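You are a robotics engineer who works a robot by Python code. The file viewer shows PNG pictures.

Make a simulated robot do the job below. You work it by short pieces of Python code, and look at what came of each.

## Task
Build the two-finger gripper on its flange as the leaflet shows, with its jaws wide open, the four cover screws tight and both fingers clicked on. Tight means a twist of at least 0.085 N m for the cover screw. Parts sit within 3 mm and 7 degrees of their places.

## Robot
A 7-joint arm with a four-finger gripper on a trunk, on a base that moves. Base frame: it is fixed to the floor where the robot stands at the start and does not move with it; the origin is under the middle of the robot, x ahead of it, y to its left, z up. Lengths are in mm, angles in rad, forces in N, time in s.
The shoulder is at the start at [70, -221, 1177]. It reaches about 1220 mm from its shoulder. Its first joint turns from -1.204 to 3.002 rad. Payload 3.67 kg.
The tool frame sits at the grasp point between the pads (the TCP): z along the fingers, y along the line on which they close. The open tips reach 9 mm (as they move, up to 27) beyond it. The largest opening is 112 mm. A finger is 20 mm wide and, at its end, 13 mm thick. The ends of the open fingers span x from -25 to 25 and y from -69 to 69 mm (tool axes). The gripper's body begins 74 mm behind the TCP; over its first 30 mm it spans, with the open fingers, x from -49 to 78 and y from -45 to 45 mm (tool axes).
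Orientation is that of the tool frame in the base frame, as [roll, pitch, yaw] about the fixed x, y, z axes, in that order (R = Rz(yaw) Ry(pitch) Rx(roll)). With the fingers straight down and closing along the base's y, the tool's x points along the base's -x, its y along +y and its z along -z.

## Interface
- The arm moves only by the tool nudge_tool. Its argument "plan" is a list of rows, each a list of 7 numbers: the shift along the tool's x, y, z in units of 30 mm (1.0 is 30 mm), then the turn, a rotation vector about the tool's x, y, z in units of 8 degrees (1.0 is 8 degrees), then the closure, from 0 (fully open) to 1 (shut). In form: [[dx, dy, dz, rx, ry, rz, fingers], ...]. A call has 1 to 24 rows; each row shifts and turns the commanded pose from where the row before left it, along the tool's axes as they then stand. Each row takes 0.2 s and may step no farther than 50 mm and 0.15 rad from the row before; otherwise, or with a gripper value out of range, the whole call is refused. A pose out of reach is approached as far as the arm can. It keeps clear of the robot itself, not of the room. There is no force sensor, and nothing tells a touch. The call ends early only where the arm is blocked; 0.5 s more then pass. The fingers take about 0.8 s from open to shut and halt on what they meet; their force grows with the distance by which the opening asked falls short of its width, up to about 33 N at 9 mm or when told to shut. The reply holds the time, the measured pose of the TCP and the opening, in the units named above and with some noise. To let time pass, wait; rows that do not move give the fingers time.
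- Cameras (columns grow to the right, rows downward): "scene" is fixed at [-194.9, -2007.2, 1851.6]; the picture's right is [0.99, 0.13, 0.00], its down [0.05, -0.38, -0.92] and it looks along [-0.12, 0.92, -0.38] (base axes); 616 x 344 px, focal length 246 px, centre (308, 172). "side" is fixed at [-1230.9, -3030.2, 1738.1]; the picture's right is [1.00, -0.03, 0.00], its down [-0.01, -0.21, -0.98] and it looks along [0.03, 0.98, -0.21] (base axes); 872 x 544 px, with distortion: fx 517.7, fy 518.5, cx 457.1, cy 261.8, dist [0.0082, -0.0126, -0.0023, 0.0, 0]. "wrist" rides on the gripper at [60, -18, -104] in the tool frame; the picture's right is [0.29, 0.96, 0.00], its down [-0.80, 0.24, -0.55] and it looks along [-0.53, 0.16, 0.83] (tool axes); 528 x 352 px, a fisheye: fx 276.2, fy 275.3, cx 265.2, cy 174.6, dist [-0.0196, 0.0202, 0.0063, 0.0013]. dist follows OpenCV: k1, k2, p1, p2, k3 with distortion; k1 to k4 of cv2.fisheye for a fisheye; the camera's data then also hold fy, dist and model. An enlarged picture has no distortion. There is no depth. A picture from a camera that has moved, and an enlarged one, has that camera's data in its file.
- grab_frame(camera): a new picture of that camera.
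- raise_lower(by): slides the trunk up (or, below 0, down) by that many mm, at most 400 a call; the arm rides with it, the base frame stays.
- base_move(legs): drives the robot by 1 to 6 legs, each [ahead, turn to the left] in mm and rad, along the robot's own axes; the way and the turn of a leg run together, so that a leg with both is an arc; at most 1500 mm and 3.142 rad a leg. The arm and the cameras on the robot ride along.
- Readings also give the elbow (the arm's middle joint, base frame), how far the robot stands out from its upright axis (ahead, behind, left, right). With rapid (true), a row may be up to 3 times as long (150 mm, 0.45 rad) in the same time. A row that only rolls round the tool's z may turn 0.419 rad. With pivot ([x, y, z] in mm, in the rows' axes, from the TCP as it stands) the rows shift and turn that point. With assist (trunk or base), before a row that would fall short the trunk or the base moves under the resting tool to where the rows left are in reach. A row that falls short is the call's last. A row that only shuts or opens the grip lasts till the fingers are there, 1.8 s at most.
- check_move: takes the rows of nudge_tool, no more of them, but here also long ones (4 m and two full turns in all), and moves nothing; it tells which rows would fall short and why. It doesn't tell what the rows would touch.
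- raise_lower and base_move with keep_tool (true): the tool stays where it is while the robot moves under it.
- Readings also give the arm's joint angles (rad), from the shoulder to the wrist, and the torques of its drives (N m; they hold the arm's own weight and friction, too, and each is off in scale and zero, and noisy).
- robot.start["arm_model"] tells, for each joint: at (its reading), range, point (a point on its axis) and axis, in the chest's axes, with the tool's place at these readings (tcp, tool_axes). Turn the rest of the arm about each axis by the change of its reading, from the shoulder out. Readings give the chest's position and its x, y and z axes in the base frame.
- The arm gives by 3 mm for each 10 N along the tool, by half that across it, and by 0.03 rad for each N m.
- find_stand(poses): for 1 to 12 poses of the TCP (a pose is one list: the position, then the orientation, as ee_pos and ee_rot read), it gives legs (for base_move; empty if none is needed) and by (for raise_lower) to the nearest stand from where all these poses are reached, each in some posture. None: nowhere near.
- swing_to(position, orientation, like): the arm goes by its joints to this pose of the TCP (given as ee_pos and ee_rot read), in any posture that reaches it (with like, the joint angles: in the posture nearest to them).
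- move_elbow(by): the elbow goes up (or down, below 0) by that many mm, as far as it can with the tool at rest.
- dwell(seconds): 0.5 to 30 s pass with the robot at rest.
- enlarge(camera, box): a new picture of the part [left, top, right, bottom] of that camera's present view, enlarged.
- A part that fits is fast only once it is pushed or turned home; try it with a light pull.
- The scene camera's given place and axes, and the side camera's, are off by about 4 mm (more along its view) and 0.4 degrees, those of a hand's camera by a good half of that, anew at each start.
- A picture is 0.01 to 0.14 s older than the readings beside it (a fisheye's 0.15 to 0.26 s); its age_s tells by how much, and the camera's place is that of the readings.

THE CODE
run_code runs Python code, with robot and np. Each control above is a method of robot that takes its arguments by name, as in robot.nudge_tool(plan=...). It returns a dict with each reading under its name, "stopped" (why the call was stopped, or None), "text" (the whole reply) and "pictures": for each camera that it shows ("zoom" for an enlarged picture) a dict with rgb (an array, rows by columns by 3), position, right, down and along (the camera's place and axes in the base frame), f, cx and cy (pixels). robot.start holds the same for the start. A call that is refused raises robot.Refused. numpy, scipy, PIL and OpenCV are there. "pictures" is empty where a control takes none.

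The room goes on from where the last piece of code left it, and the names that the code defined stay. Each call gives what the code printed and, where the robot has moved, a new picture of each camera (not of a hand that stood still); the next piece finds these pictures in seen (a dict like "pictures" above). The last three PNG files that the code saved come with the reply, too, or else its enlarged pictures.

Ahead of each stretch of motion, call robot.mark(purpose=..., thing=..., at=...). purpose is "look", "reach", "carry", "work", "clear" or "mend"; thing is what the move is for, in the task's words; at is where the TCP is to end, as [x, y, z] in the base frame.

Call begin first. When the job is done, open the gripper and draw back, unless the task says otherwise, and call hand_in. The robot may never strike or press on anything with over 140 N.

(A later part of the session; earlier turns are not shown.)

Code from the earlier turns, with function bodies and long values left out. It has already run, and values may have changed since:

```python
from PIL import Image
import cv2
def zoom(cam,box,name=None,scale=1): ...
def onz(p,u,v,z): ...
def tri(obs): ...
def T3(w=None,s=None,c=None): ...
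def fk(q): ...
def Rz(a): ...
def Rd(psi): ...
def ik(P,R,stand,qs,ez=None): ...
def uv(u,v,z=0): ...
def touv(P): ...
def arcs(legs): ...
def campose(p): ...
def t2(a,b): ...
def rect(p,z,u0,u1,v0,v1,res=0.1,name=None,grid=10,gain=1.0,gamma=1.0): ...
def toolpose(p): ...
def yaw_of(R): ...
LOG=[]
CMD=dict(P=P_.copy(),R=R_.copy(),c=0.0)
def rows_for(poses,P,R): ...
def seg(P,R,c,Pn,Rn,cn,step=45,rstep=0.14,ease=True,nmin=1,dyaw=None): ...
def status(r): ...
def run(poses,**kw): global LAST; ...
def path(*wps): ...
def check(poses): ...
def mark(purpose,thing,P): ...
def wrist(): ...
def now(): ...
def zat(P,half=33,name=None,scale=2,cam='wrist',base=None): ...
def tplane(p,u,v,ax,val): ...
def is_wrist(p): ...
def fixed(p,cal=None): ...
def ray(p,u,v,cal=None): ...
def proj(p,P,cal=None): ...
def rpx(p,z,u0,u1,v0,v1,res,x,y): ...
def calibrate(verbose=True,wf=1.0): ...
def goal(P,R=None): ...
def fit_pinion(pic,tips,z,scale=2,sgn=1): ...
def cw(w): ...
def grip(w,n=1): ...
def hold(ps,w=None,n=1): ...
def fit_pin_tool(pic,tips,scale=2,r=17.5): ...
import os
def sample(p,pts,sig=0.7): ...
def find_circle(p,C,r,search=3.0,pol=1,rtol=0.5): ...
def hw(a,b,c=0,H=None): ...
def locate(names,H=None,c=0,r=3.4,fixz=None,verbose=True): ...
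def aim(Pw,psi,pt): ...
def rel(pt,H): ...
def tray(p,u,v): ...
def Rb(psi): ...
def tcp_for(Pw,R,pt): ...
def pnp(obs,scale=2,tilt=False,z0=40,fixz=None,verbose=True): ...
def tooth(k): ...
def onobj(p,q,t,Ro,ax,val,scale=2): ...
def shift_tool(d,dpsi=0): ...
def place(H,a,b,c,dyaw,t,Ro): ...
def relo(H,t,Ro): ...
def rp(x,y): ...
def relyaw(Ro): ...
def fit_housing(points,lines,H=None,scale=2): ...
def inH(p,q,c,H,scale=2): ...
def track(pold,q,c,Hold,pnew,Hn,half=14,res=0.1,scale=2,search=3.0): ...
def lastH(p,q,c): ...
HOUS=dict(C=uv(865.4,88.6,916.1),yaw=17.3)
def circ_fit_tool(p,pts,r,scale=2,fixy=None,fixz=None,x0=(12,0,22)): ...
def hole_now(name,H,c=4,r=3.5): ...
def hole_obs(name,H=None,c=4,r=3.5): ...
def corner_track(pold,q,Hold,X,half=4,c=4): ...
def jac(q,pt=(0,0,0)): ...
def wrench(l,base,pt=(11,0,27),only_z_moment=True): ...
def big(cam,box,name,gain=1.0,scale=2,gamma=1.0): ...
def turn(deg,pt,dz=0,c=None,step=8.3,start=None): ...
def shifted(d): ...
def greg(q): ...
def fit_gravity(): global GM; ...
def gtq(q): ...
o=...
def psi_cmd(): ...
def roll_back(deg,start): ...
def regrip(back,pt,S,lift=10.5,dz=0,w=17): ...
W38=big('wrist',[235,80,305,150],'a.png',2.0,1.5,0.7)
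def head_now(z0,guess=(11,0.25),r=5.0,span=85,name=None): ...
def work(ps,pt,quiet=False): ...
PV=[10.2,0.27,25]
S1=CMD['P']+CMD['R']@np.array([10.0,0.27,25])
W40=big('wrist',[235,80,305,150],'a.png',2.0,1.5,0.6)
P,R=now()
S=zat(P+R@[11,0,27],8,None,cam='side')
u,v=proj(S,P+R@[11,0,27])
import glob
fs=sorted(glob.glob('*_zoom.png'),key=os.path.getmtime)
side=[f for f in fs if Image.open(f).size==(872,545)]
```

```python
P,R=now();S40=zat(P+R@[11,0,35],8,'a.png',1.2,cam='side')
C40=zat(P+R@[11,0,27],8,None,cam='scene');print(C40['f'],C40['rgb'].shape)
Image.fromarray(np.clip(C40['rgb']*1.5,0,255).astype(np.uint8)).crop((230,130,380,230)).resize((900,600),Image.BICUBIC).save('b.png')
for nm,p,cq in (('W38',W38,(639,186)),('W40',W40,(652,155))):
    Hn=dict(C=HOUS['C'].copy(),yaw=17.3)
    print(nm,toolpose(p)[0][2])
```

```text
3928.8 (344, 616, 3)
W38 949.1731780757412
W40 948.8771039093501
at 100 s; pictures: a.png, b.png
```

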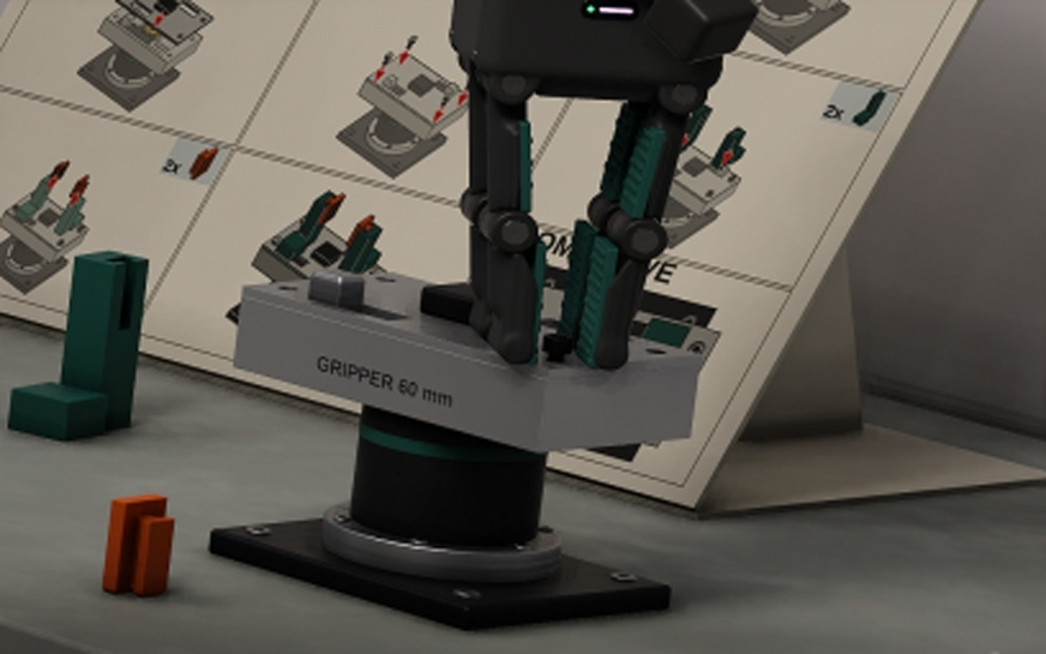

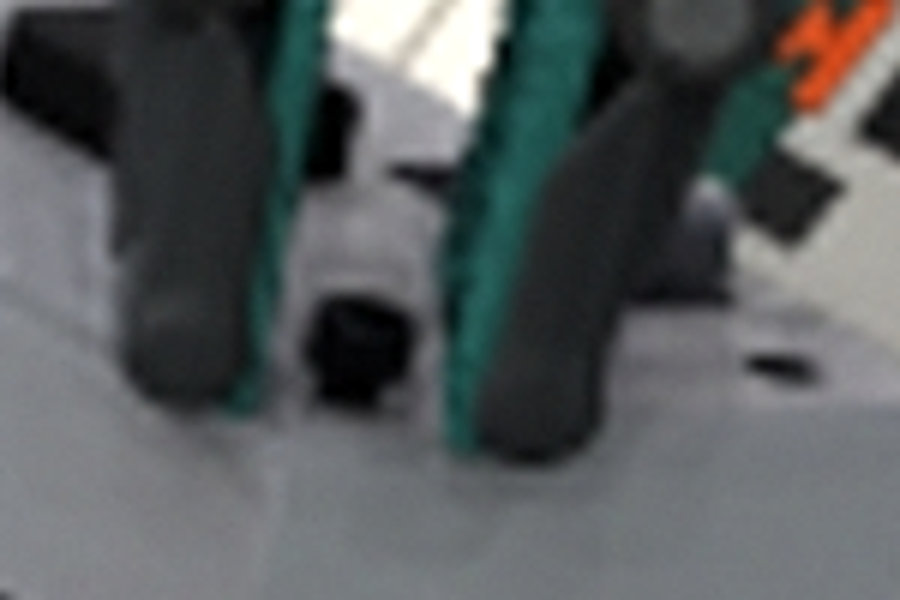

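```python
def side_screw(C,H=None):
    p=zat(C,8,None,cam='side');return p
SB=[724,262,760,284]
def side_now(): return np.mean([zoom('side',[738,270,754,286])['rgb'].astype(float) for _ in range(4)],0)
SA=side_now()
hd,e=head_now(20.5)
PV=[hd[0]+0.3,0.27,25]
work(path(dict(P=CMD['P']+CMD['R']@[0,hd[1]-0.27,0]))+grip(0),PV) if abs(hd[1]-0.27)>0.8 else work(grip(0),PV)
work(turn(167,PV,-1.3),PV)
work(turn(166,PV,-0.5),PV)
W41=big('wrist',[235,80,305,150],'a.png',2.0,1.5,0.6)
SBb=side_now()
Image.fromarray(np.concatenate([cv2.resize(np.clip(s[230:330,400:520]*1.6,0,255).astype(np.uint8),(600,500),interpolation=cv2.INTER_CUBIC) for s in (SA,SBb)],1)).save('b.png')
```

```text
head (tool) [11.93  0.29 20.49] fit 0.058
NOTE ["joints allow a turn about the tool's z of: [5.934, 0.0]"]
t 100.6 cam-tcp [847.85  37.69 948.68] yaw 72.03 err [-0.55  0.54 -0.06] rot err(deg) [ 0.31 -0.17  0.03] ee-cam [-0.66  0.27  0.72] w 9.7 stopped None
   q [ 2.11  0.98  0.92  2.23  1.69  1.24 -2.91] tq [ 31.75 -11.05  15.79  -1.58  -0.29  -0.04   0.08] elbow [ 634.25 -370.84 1320.9 ]
   force [ 0.2  -0.13 -0.15] twist -0.025
NOTE ["joints allow a turn about the tool's z of: [3.84, -2.967]"]
t 105.2 cam-tcp [836.14  16.56 948.34] yaw -94.81 err [0.17 0.3  0.9 ] rot err(deg) [-0.03  0.01  0.19] ee-cam [-1.08 -0.74  0.06] w 9.7 stopped None
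   q [ 2.21  0.99  0.81  2.26  1.7   1.2  -0.03] tq [ 26.65 -15.98  13.56   1.42   0.8   -0.66   0.06] elbow [ 615.02 -378.89 1338.4 ]
   force [-2.78  4.83 -8.03] twist -0.028
NOTE ["joints allow a turn about the tool's z of: [0.873, -5.934]"]
t 109.5 cam-tcp [841.58  41.39 949.33] yaw 99.51 err [-1.6   1.93  2.39] rot err(deg) [ 0.12 -0.02  0.51] ee-cam [ 0.73 -0.68 -0.83] w 9.9 stopped None
   q [2.29 0.86 0.69 2.24 1.77 1.08 2.88] tq [ 28.71 -15.41  14.63  -1.02   0.72  -1.2    0.29] elbow [ 638.24 -334.29 1389.6 ]
   force [-1.24  5.54 -3.31] twist 0.165
at 110 s; pictures: scene, wrist, side, a.png, b.png
```

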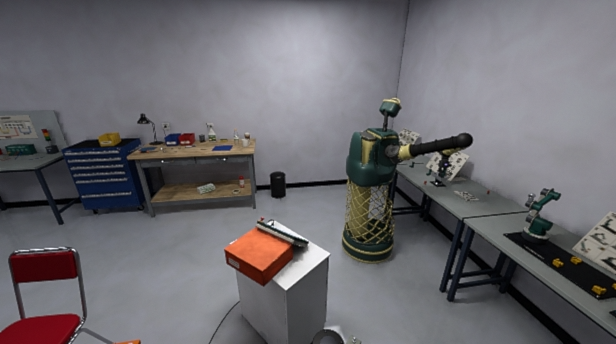

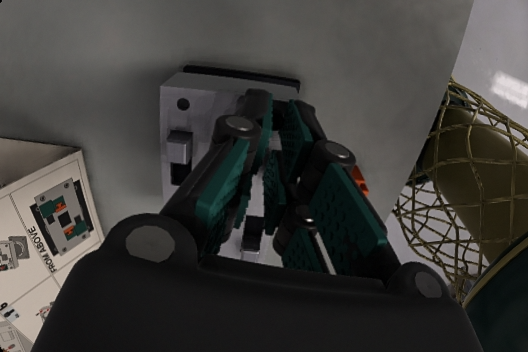

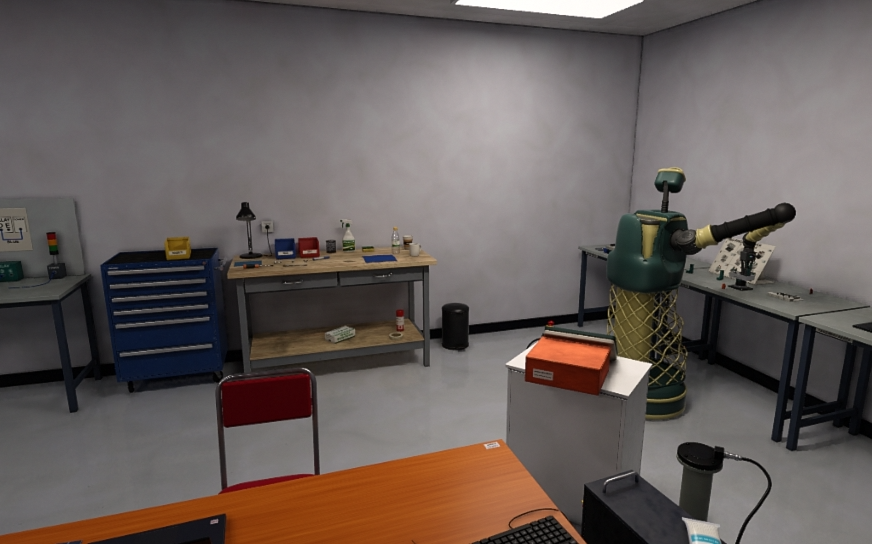

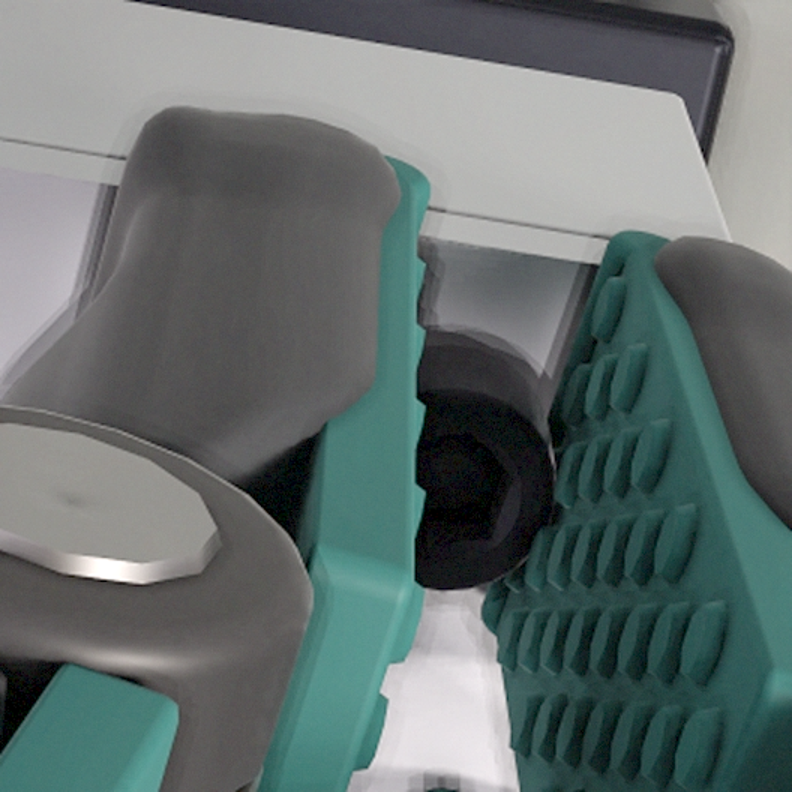

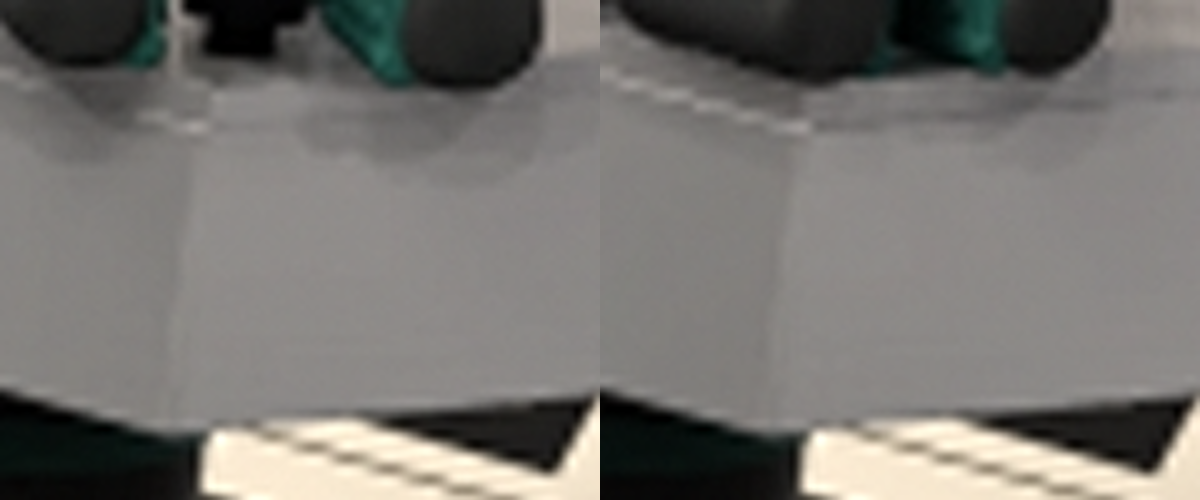

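```python
def twist_now(pt,n=3):
    out=[]
    for i in range(n):
        r=robot.dwell(seconds=0.5);l=dict(q=np.array(r['joint angles']),tq=np.array(r['joint torques']))
        F,M,_=wrench(l,gtq(l['q']),pt);out.append(np.r_[F,M])
    out=np.array(out);print('force',out[:,:3].mean(0),'twist',out[:,3].round(3));return out[:,3].mean()
twist_now(PV,2)
def side_crop(name,box=[738,266,754,282],crop=(385,235,535,335),k=7,gain=1.6):
    s=np.mean([zoom('side',box)['rgb'].astype(float) for _ in range(3)],0)
    im=cv2.resize(np.clip(s[crop[1]:crop[3],crop[0]:crop[2]]*gain,0,255).astype(np.uint8),None,fx=k,fy=k,interpolation=cv2.INTER_CUBIC);Image.fromarray(im).save(name);return s
side_crop('a.png');
```

```text
force [-0.24  5.43 -4.17] twist [0.11 0.15]
at 111 s; pictures: scene, wrist, side, a.png
```

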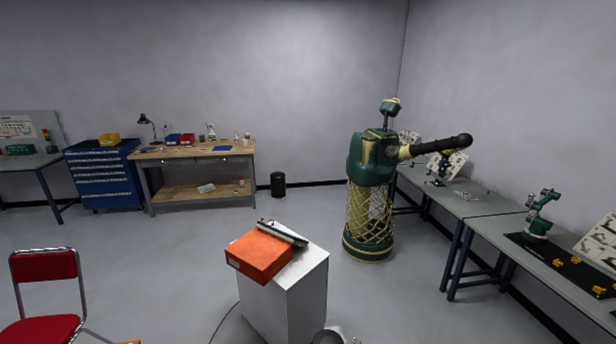

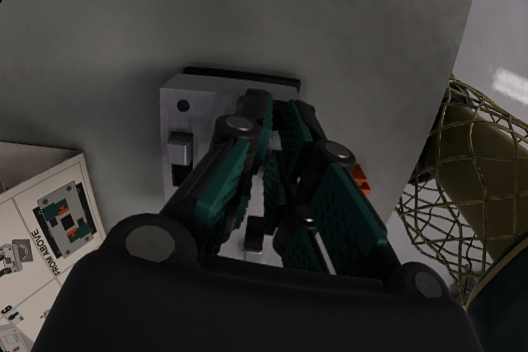

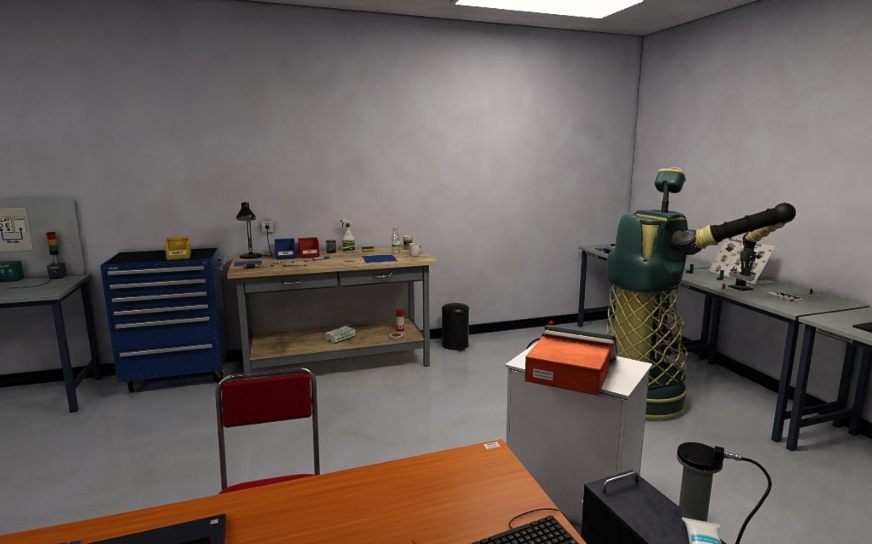

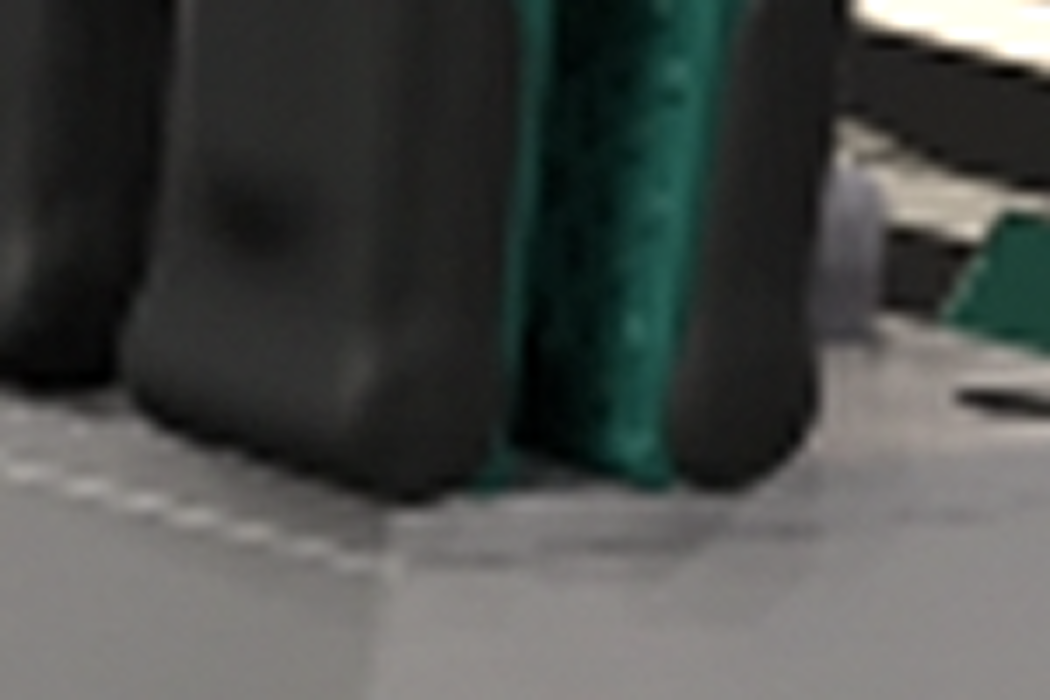

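```python
S1=CMD['P']+CMD['R']@np.array(PV)
ps=regrip(333,[11.5,0.27,25],S1,lift=13)[:-2]
r=run(hold(ps,n=1))
W42=big('wrist',[235,75,305,145],'a.png',2.0,1.5,0.6)
SC=side_crop('b.png')
```

```text
NOTE ["joints allow a turn about the tool's z of: [5.934, 0.0]"]
t 115.4 cam-tcp [847.47  37.11 958.77] yaw 72.27 err [-0.5   0.54 -1.17] rot err(deg) [ 0.23 -0.07  0.27] ee-cam [-0.37  0.25  0.43] w 16.7 stopped None
   q [ 2.08  0.99  0.98  2.23  1.69  1.29 -2.92] tq [ 31.61 -11.45  16.2   -1.5   -0.19  -0.01   0.16] elbow [ 631.89 -372.92 1308.5 ]
at 115 s; pictures: scene, wrist, side, a.png, b.png
```

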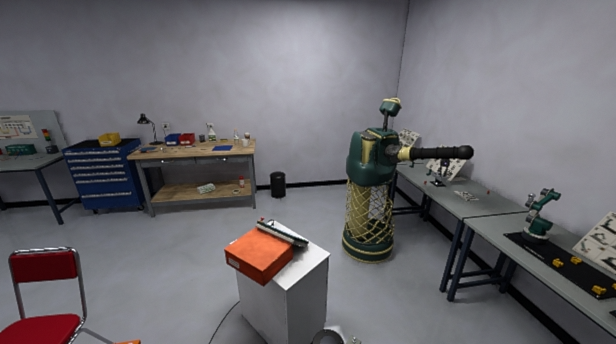

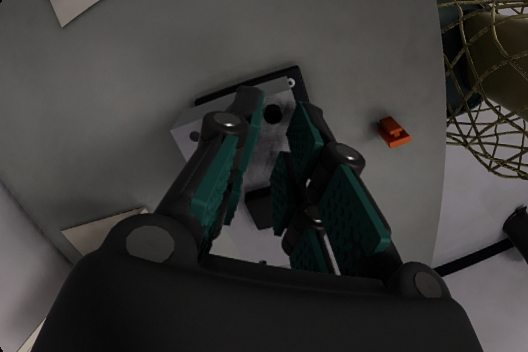

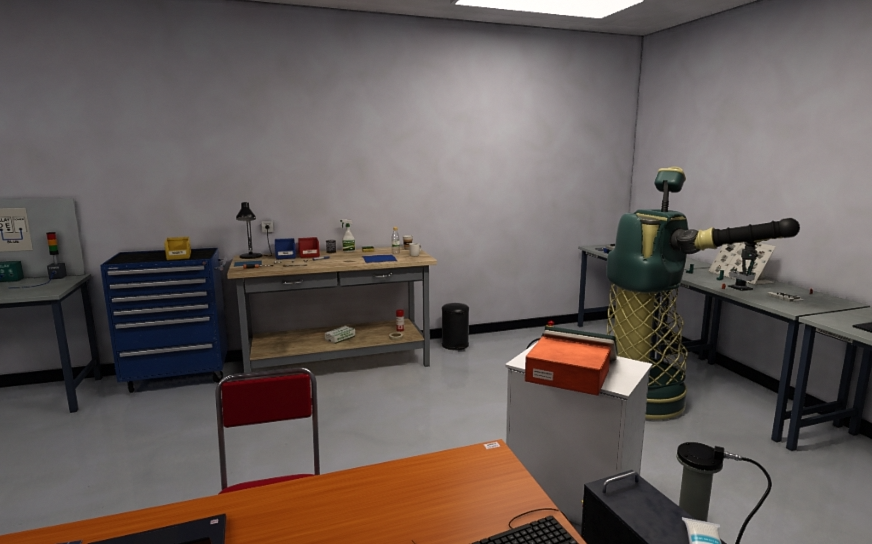

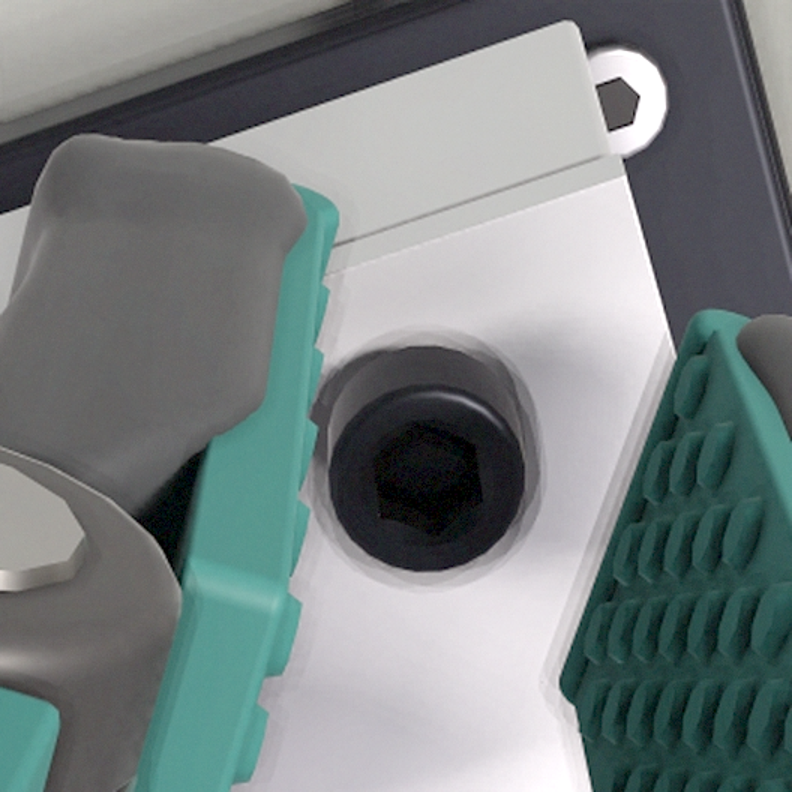

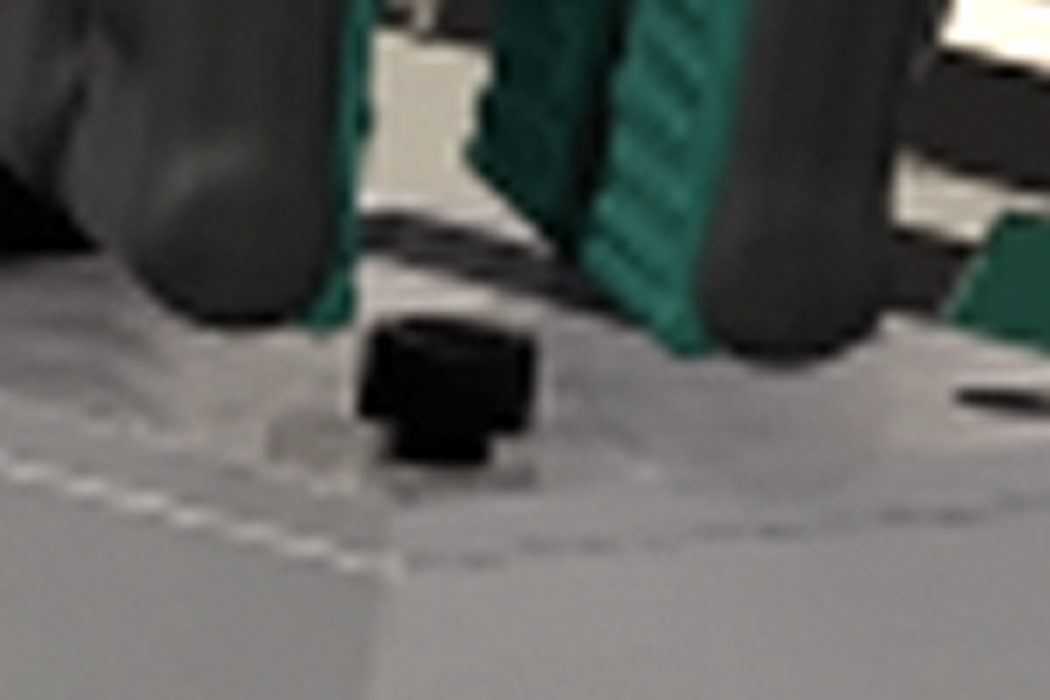

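```python
ZW=949.7   # commanded height: tips 1.8 mm above the cover
dzz=CMD['P'][2]-ZW
hd,e=head_now(20.6+dzz-1.8+1.2)
g=shift_tool([hd[0]-12,hd[1]-0.27,dzz])
PV=[12.3,0.27,25]
work(hold(path(dict(**g,step=5.5)),0),PV)
work(turn(144,PV,-0.3),PV)
W43=big('wrist',[235,80,305,150],'a.png',2.0,1.5,0.6)
```

```text
head (tool) [12.08 -0.29 30.23] fit 0.047
NOTE ["joints allow a turn about the tool's z of: [5.934, 0.0]"]
t 116.6 cam-tcp [848.27  37.37 948.4 ] yaw 72.34 err [-0.13  1.15 -1.3 ] rot err(deg) [ 0.17 -0.08  0.34] ee-cam [-0.53  0.31  0.7 ] w 10.0 stopped None
   q [ 2.06  0.99  0.97  2.23  1.68  1.27 -2.92] tq [ 31.28 -10.27  15.66  -0.9   -0.13  -0.05   0.1 ] elbow [ 636.43 -375.13 1307.5 ]
   force [-0.51  0.2  -0.8 ] twist -0.020
NOTE ["joints allow a turn about the tool's z of: [3.491, -2.443]"]
t 120.6 cam-tcp [840.1   15.3  948.49] yaw -72.03 err [-0.58  1.18 -0.91] rot err(deg) [-0.15 -0.08 -0.03] ee-cam [-1.37  0.49  0.41] w 10.0 stopped None
   q [ 2.16  1.01  0.86  2.25  1.69  1.24 -0.43] tq [ 29.55 -13.42  15.75   0.93   0.92  -0.43   0.05] elbow [ 612.24 -379.67 1326.3 ]
   force [-3.48  3.57 -1.95] twist -0.024
at 121 s; pictures: scene, wrist, side, a.png
```

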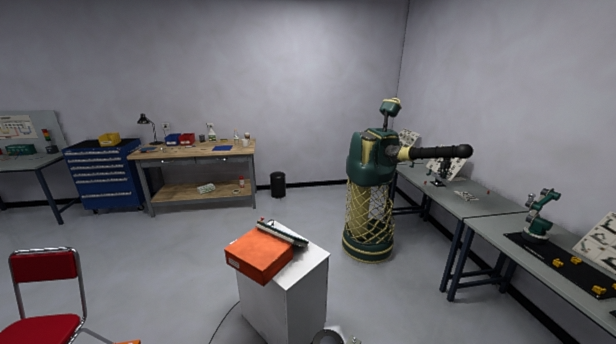

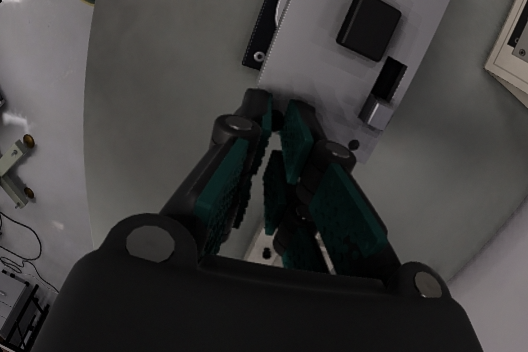

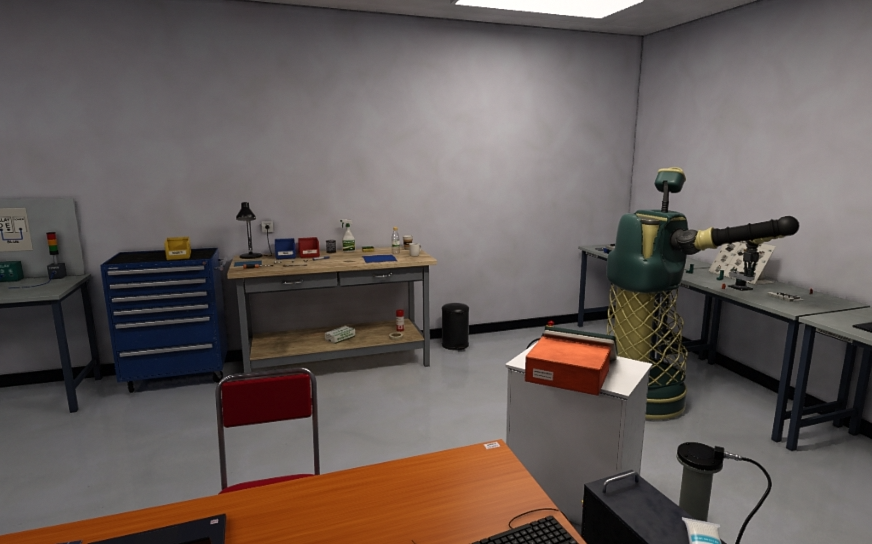

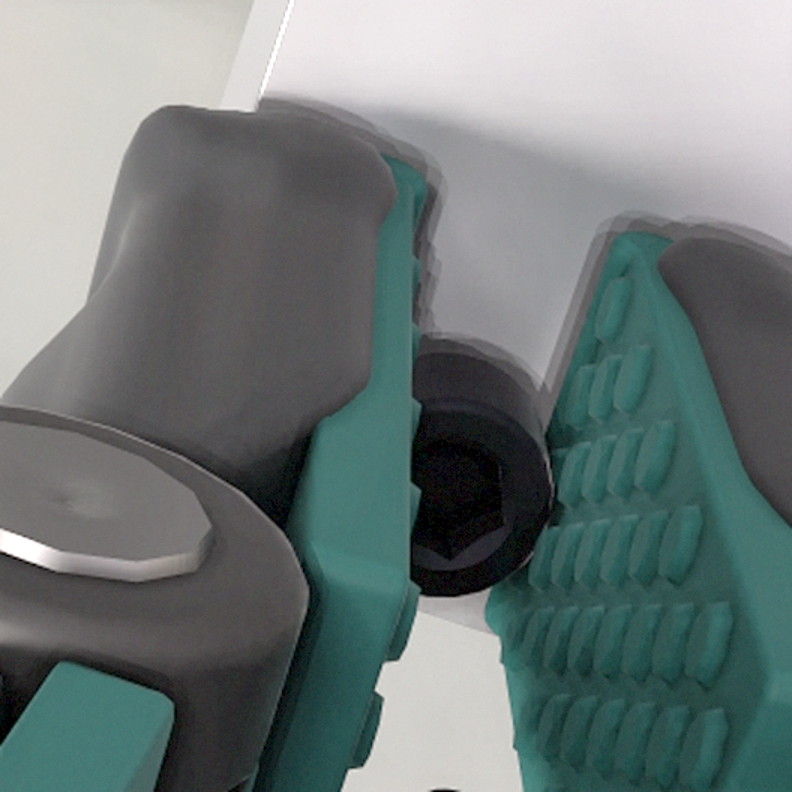

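```python
WR=14.0
S2=CMD['P']+CMD['R']@np.array([11.9,0.27+0.5,25])   # commanded place of the screw's axis
def at_screw(S,sx,sy,w=WR,R=None,z=None):
    R=CMD['R'] if R is None else R;P=S-R@np.array([sx,sy+0.27,25]);P[2]=CMD['P'][2] if z is None else z
    return (P,R.copy(),cw(w))
ps=grip(WR)+[at_screw(S2,11.9,2),at_screw(S2,11.9,3.7),at_screw(S2,16,3.7),at_screw(S2,20,3.7)]
work(hold(ps),[20,5,25])
W44=big('wrist',[235,70,305,140],'a.png',2.0,1.5,0.6)
```

```text
NOTE ["joints allow a turn about the tool's z of: [3.491, -2.443]"]
t 122.2 cam-tcp [838.15   9.63 949.29] yaw -72.06 err [ 0.68  3.61 -0.11] rot err(deg) [ 0.17 -0.2  -0.06] ee-cam [ 0.35 -1.65  0.31] w 14.4 stopped None
   q [ 2.15  1.04  0.87  2.25  1.68  1.25 -0.44] tq [ 28.81 -12.78  13.99   1.03   0.78   0.75   0.07] elbow [ 605.58 -389.5  1316.4 ]
   force [-5.02 -0.61 -2.41] twist 0.032
at 122 s; pictures: scene, wrist, side, a.png
```

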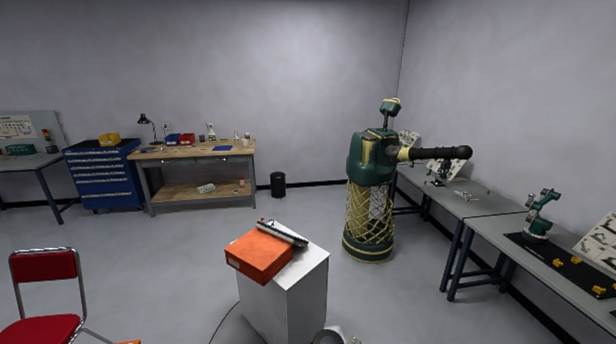

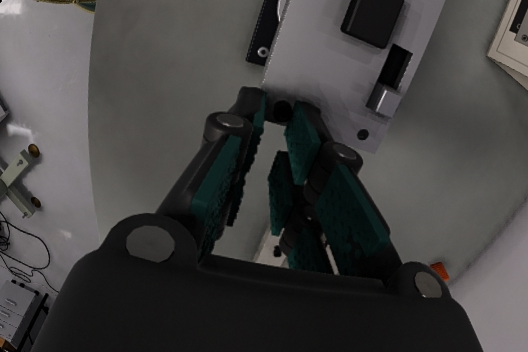

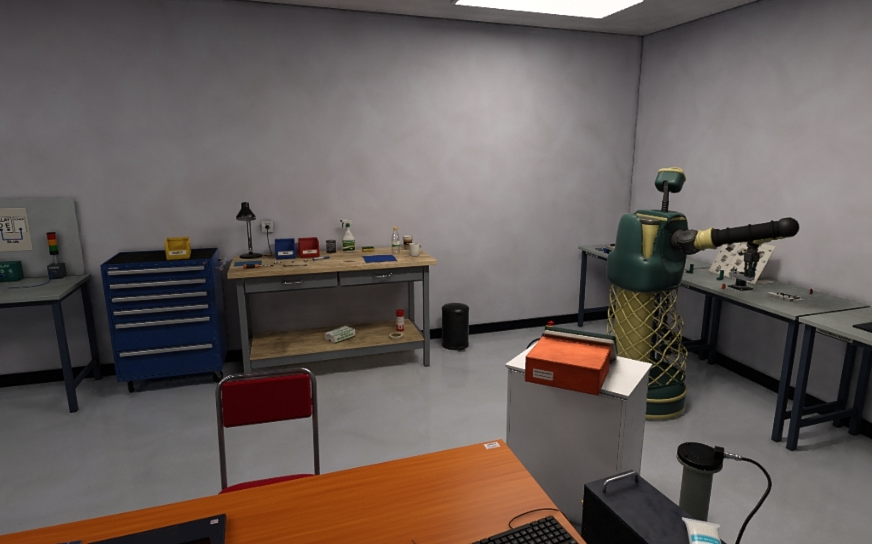

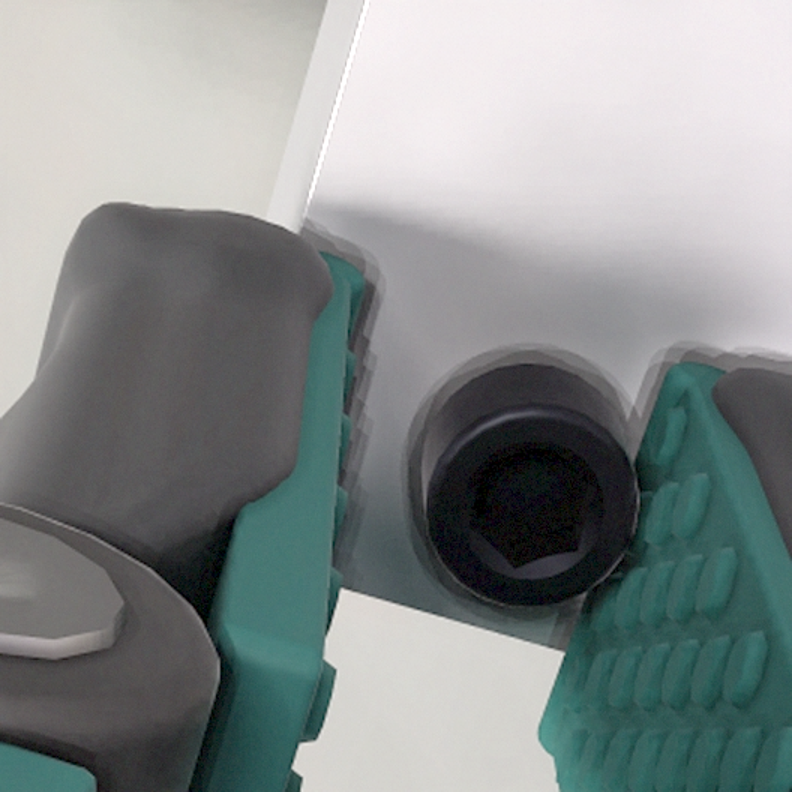

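```python
def rolling(S,xs,side,press=3.7,w=WR,z=None,stepx=5.0):
    """roll the head along the pads: xs are the turning points of the head's place on the pad; +y pad while x grows"""
    ps=[]
    for x0,x1 in zip(xs[:-1],xs[1:]):
        s=1 if x1>x0 else -1
        if s!=side: ps+=[at_screw(S,x0,s*press*0.3,w,z=z),at_screw(S,x0,s*press,w,z=z)];side=s
        n=int(np.ceil(abs(x1-x0)/stepx))
        ps+=[at_screw(S,x0+(x1-x0)*i/n,s*press,w,z=z) for i in range(1,n+1)]
    return ps
ps=rolling(S2,[20,23,8.5,23,8.5,15],1)
ps+=[at_screw(S2,15,0)]
print(len(ps))
work(hold(ps),[15,0,25])
W45=big('wrist',[235,75,305,145],'a.png',2.0,1.5,0.6)
side_crop('b.png',k=5);
```

```text
21
NOTE ["joints allow a turn about the tool's z of: [3.491, -2.443]"]
t 126.7 cam-tcp [839.3   13.21 949.45] yaw -71.87 err [-1.88  2.19  0.05] rot err(deg) [-0.04 -0.02  0.13] ee-cam [0.37 0.28 0.05] w 13.4 stopped None
   q [ 2.16  1.02  0.86  2.25  1.69  1.24 -0.44] tq [ 29.49 -13.62  15.39  -2.1   -0.19   0.04   0.09] elbow [ 610.45 -385.51 1319.9 ]
   force [ 0.16  0.04 -2.67] twist -0.014
at 127 s; pictures: scene, wrist, side, a.png, b.png
```

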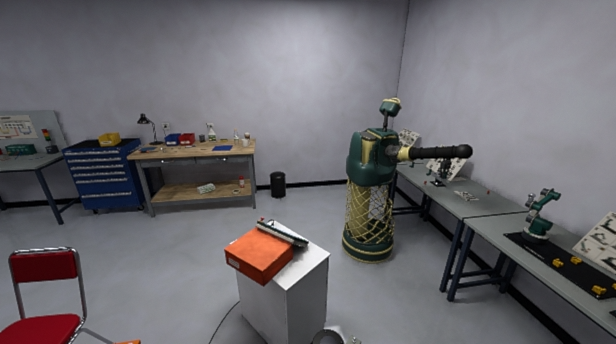

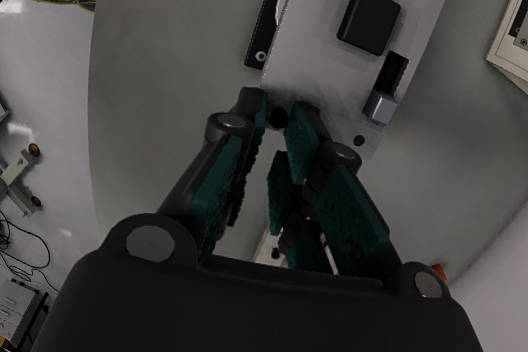

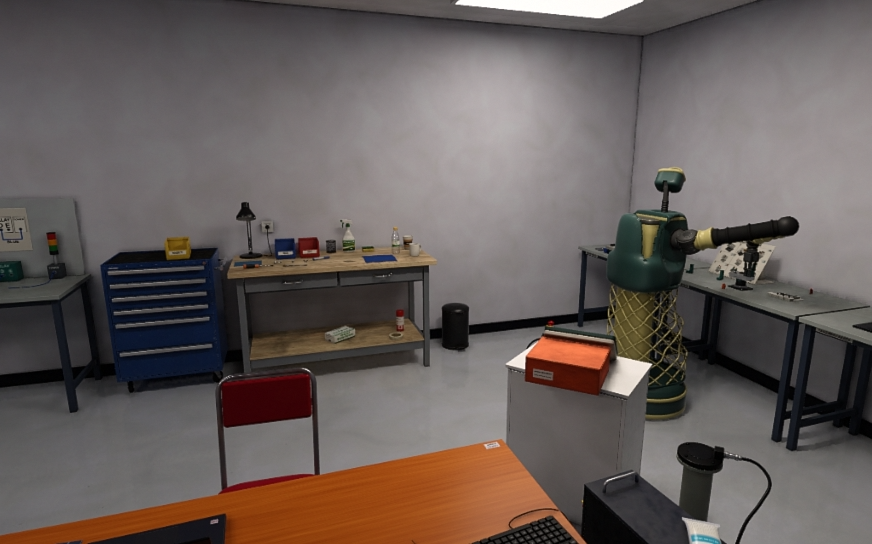

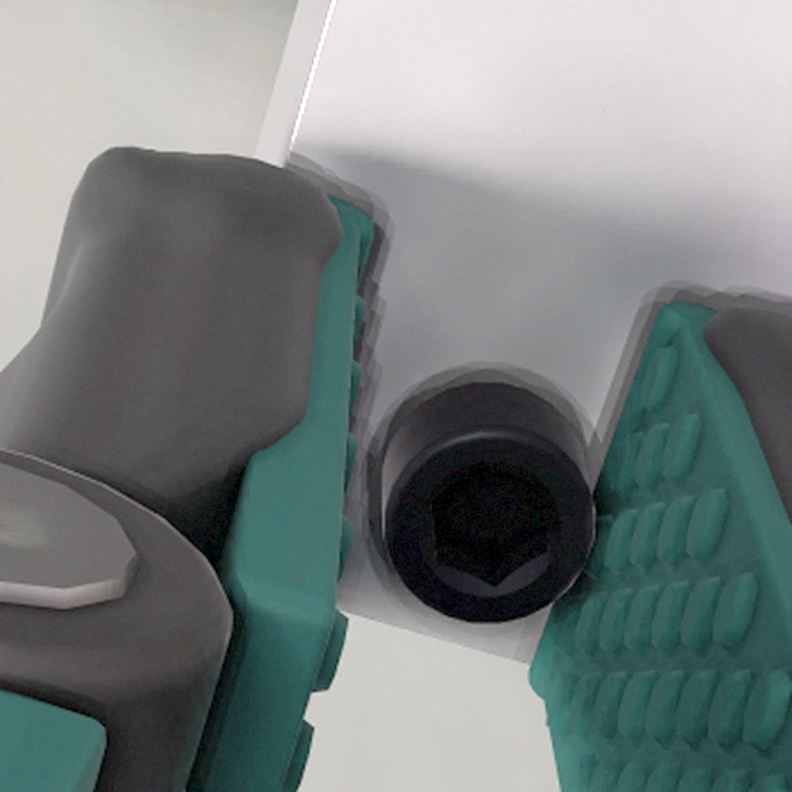

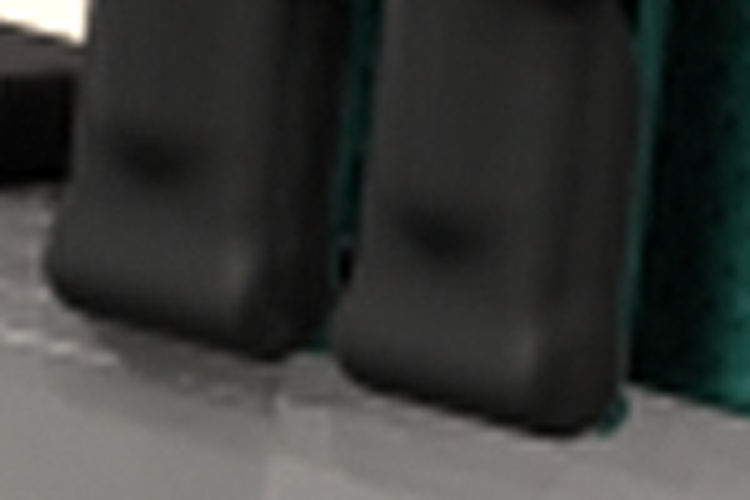

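```python
hd,e=head_now(22.0,(15,0.5))
PV=[hd[0]+0.3,0.27,25]
g=shift_tool([0,hd[1]-0.27,0])
work(hold(path(dict(**g)),0),PV)
W46a=zoom('wrist',[235,75,305,145])
work(hold(turn(70,PV,0)),PV)
W46=big('wrist',[235,75,305,145],'a.png',2.0,1.5,0.6)
```

```text
head (tool) [13.59  1.75 22.  ] fit 0.068
NOTE ["joints allow a turn about the tool's z of: [3.491, -2.443]"]
t 127.4 cam-tcp [841.17  14.12 949.14] yaw -71.71 err [-1.49  3.09 -0.26] rot err(deg) [0.07 0.26 0.29] ee-cam [-0.55 -0.94  0.46] w 10.0 stopped None
   q [ 2.15  1.02  0.87  2.24  1.7   1.24 -0.45] tq [ 31.65 -12.65  16.49  -3.68  -1.18  -0.4    0.14] elbow [ 614.76 -382.6  1322.1 ]
   force [ 4.25 -0.14 -1.98] twist -0.024
NOTE ["joints allow a turn about the tool's z of: [2.967, -3.84]"]
t 129.6 cam-tcp [828.23  23.72 949.27] yaw -141.50 err [-1.56  3.3  -0.13] rot err(deg) [-0.02  0.4   0.5 ] ee-cam [-2.33 -0.81  0.03] w 9.7 stopped None
   q [2.19 0.99 0.83 2.28 1.7  1.22 0.81] tq [ 30.44 -14.11  15.63  -3.21  -0.54  -0.54   0.07] elbow [ 615.76 -376.61 1332.9 ]
   force [ 2.53  1.44 -2.25] twist -0.028
at 130 s; pictures: scene, wrist, side, a.png
```

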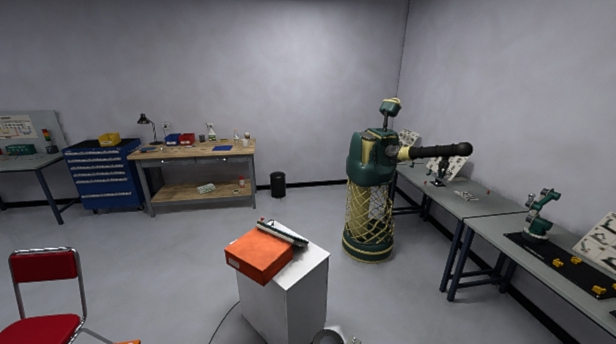

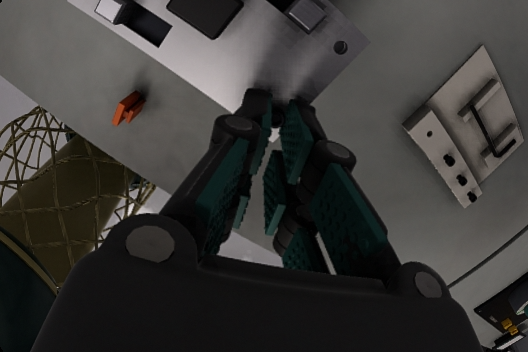

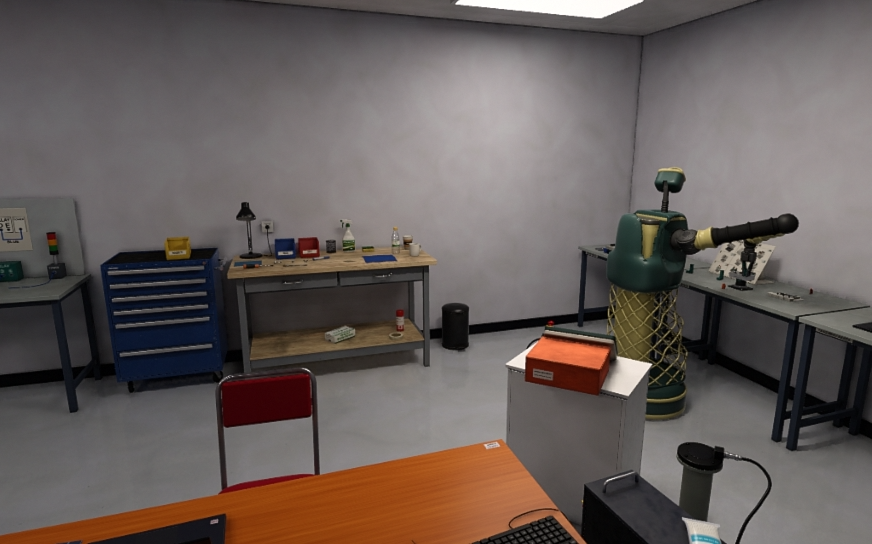

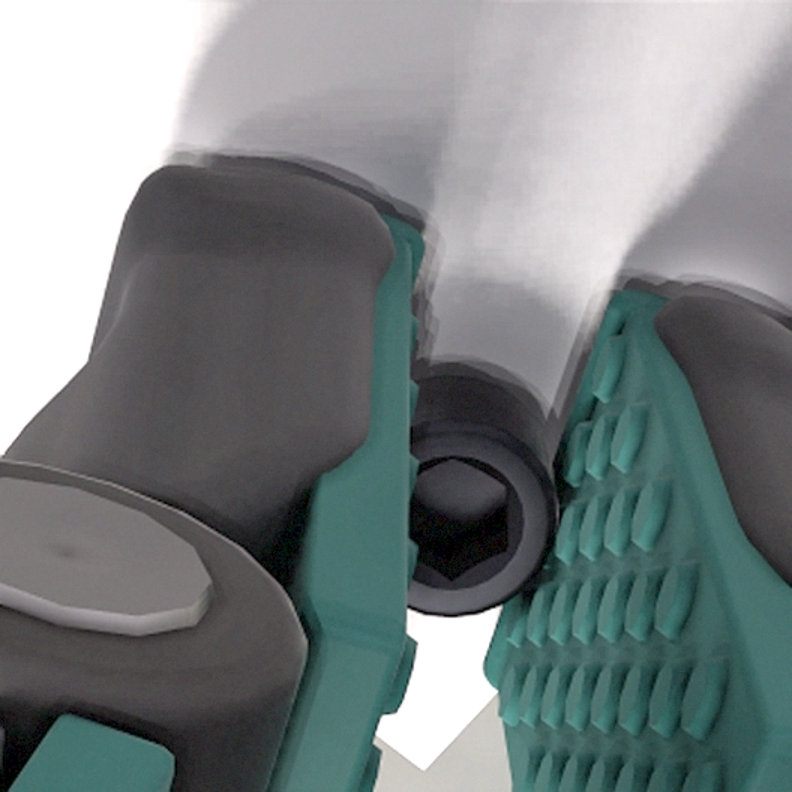

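```python
side_crop('a.png',k=6)
P,R=now();C47=zat(P+R@[14,0,27],8,None,cam='scene')
Image.fromarray(np.clip(C47['rgb']*1.5,0,255).astype(np.uint8)).crop((230,130,380,230)).resize((750,500),Image.BICUBIC).save('b.png')
```

```text
at 130 s; pictures: a.png, b.png
```

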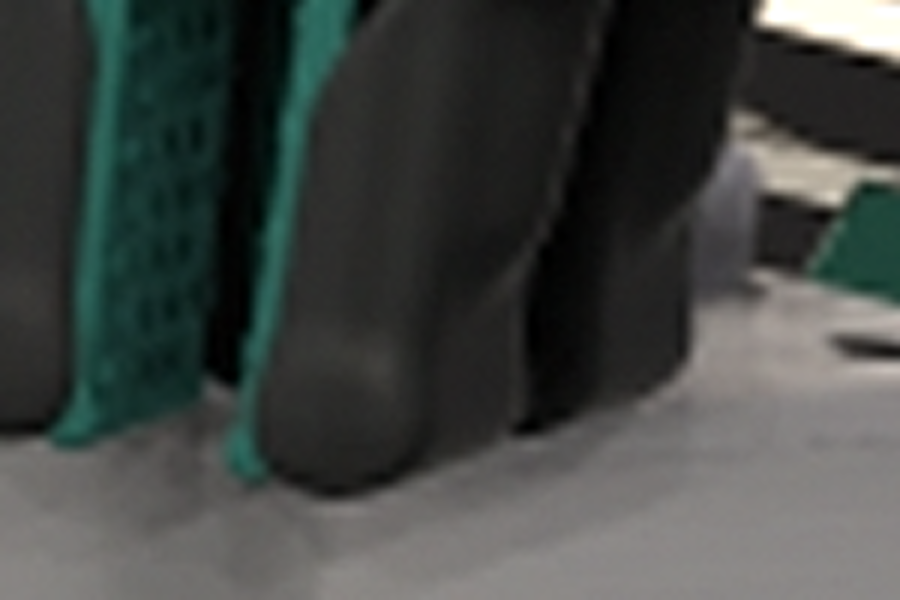

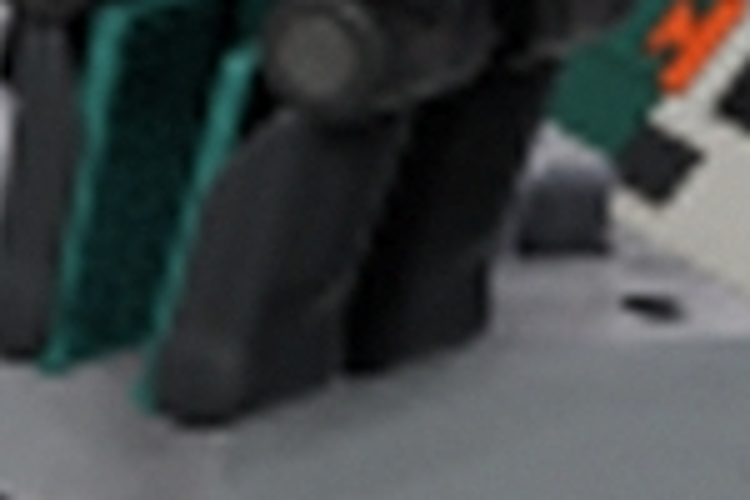

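```python
F,M=work(hold(turn(58,PV,0,start=shifted(uv(-0.4,-0.1,0)))),PV)
if M<0.06: F,M=work(hold(turn(58,PV,0)),PV)
W47=big('wrist',[235,75,305,145],'a.png',2.0,1.5,0.6)
side_crop('b.png',k=5);
```

```text
NOTE ["joints allow a turn about the tool's z of: [2.094, -4.712]"]
t 131.3 cam-tcp [830.25  36.25 949.05] yaw 160.28 err [-1.5   2.67 -0.35] rot err(deg) [0.3  0.33 0.28] ee-cam [-2.14 -0.39 -0.55] w 9.7 stopped None
   q [2.22 0.95 0.79 2.27 1.72 1.17 1.84] tq [ 31.87 -13.16  16.27  -4.98  -1.23  -0.17   0.14] elbow [ 627.01 -363.34 1352.9 ]
   force [ 4.45 -1.    0.95] twist 0.065
at 131 s; pictures: scene, wrist, side, a.png, b.png
```

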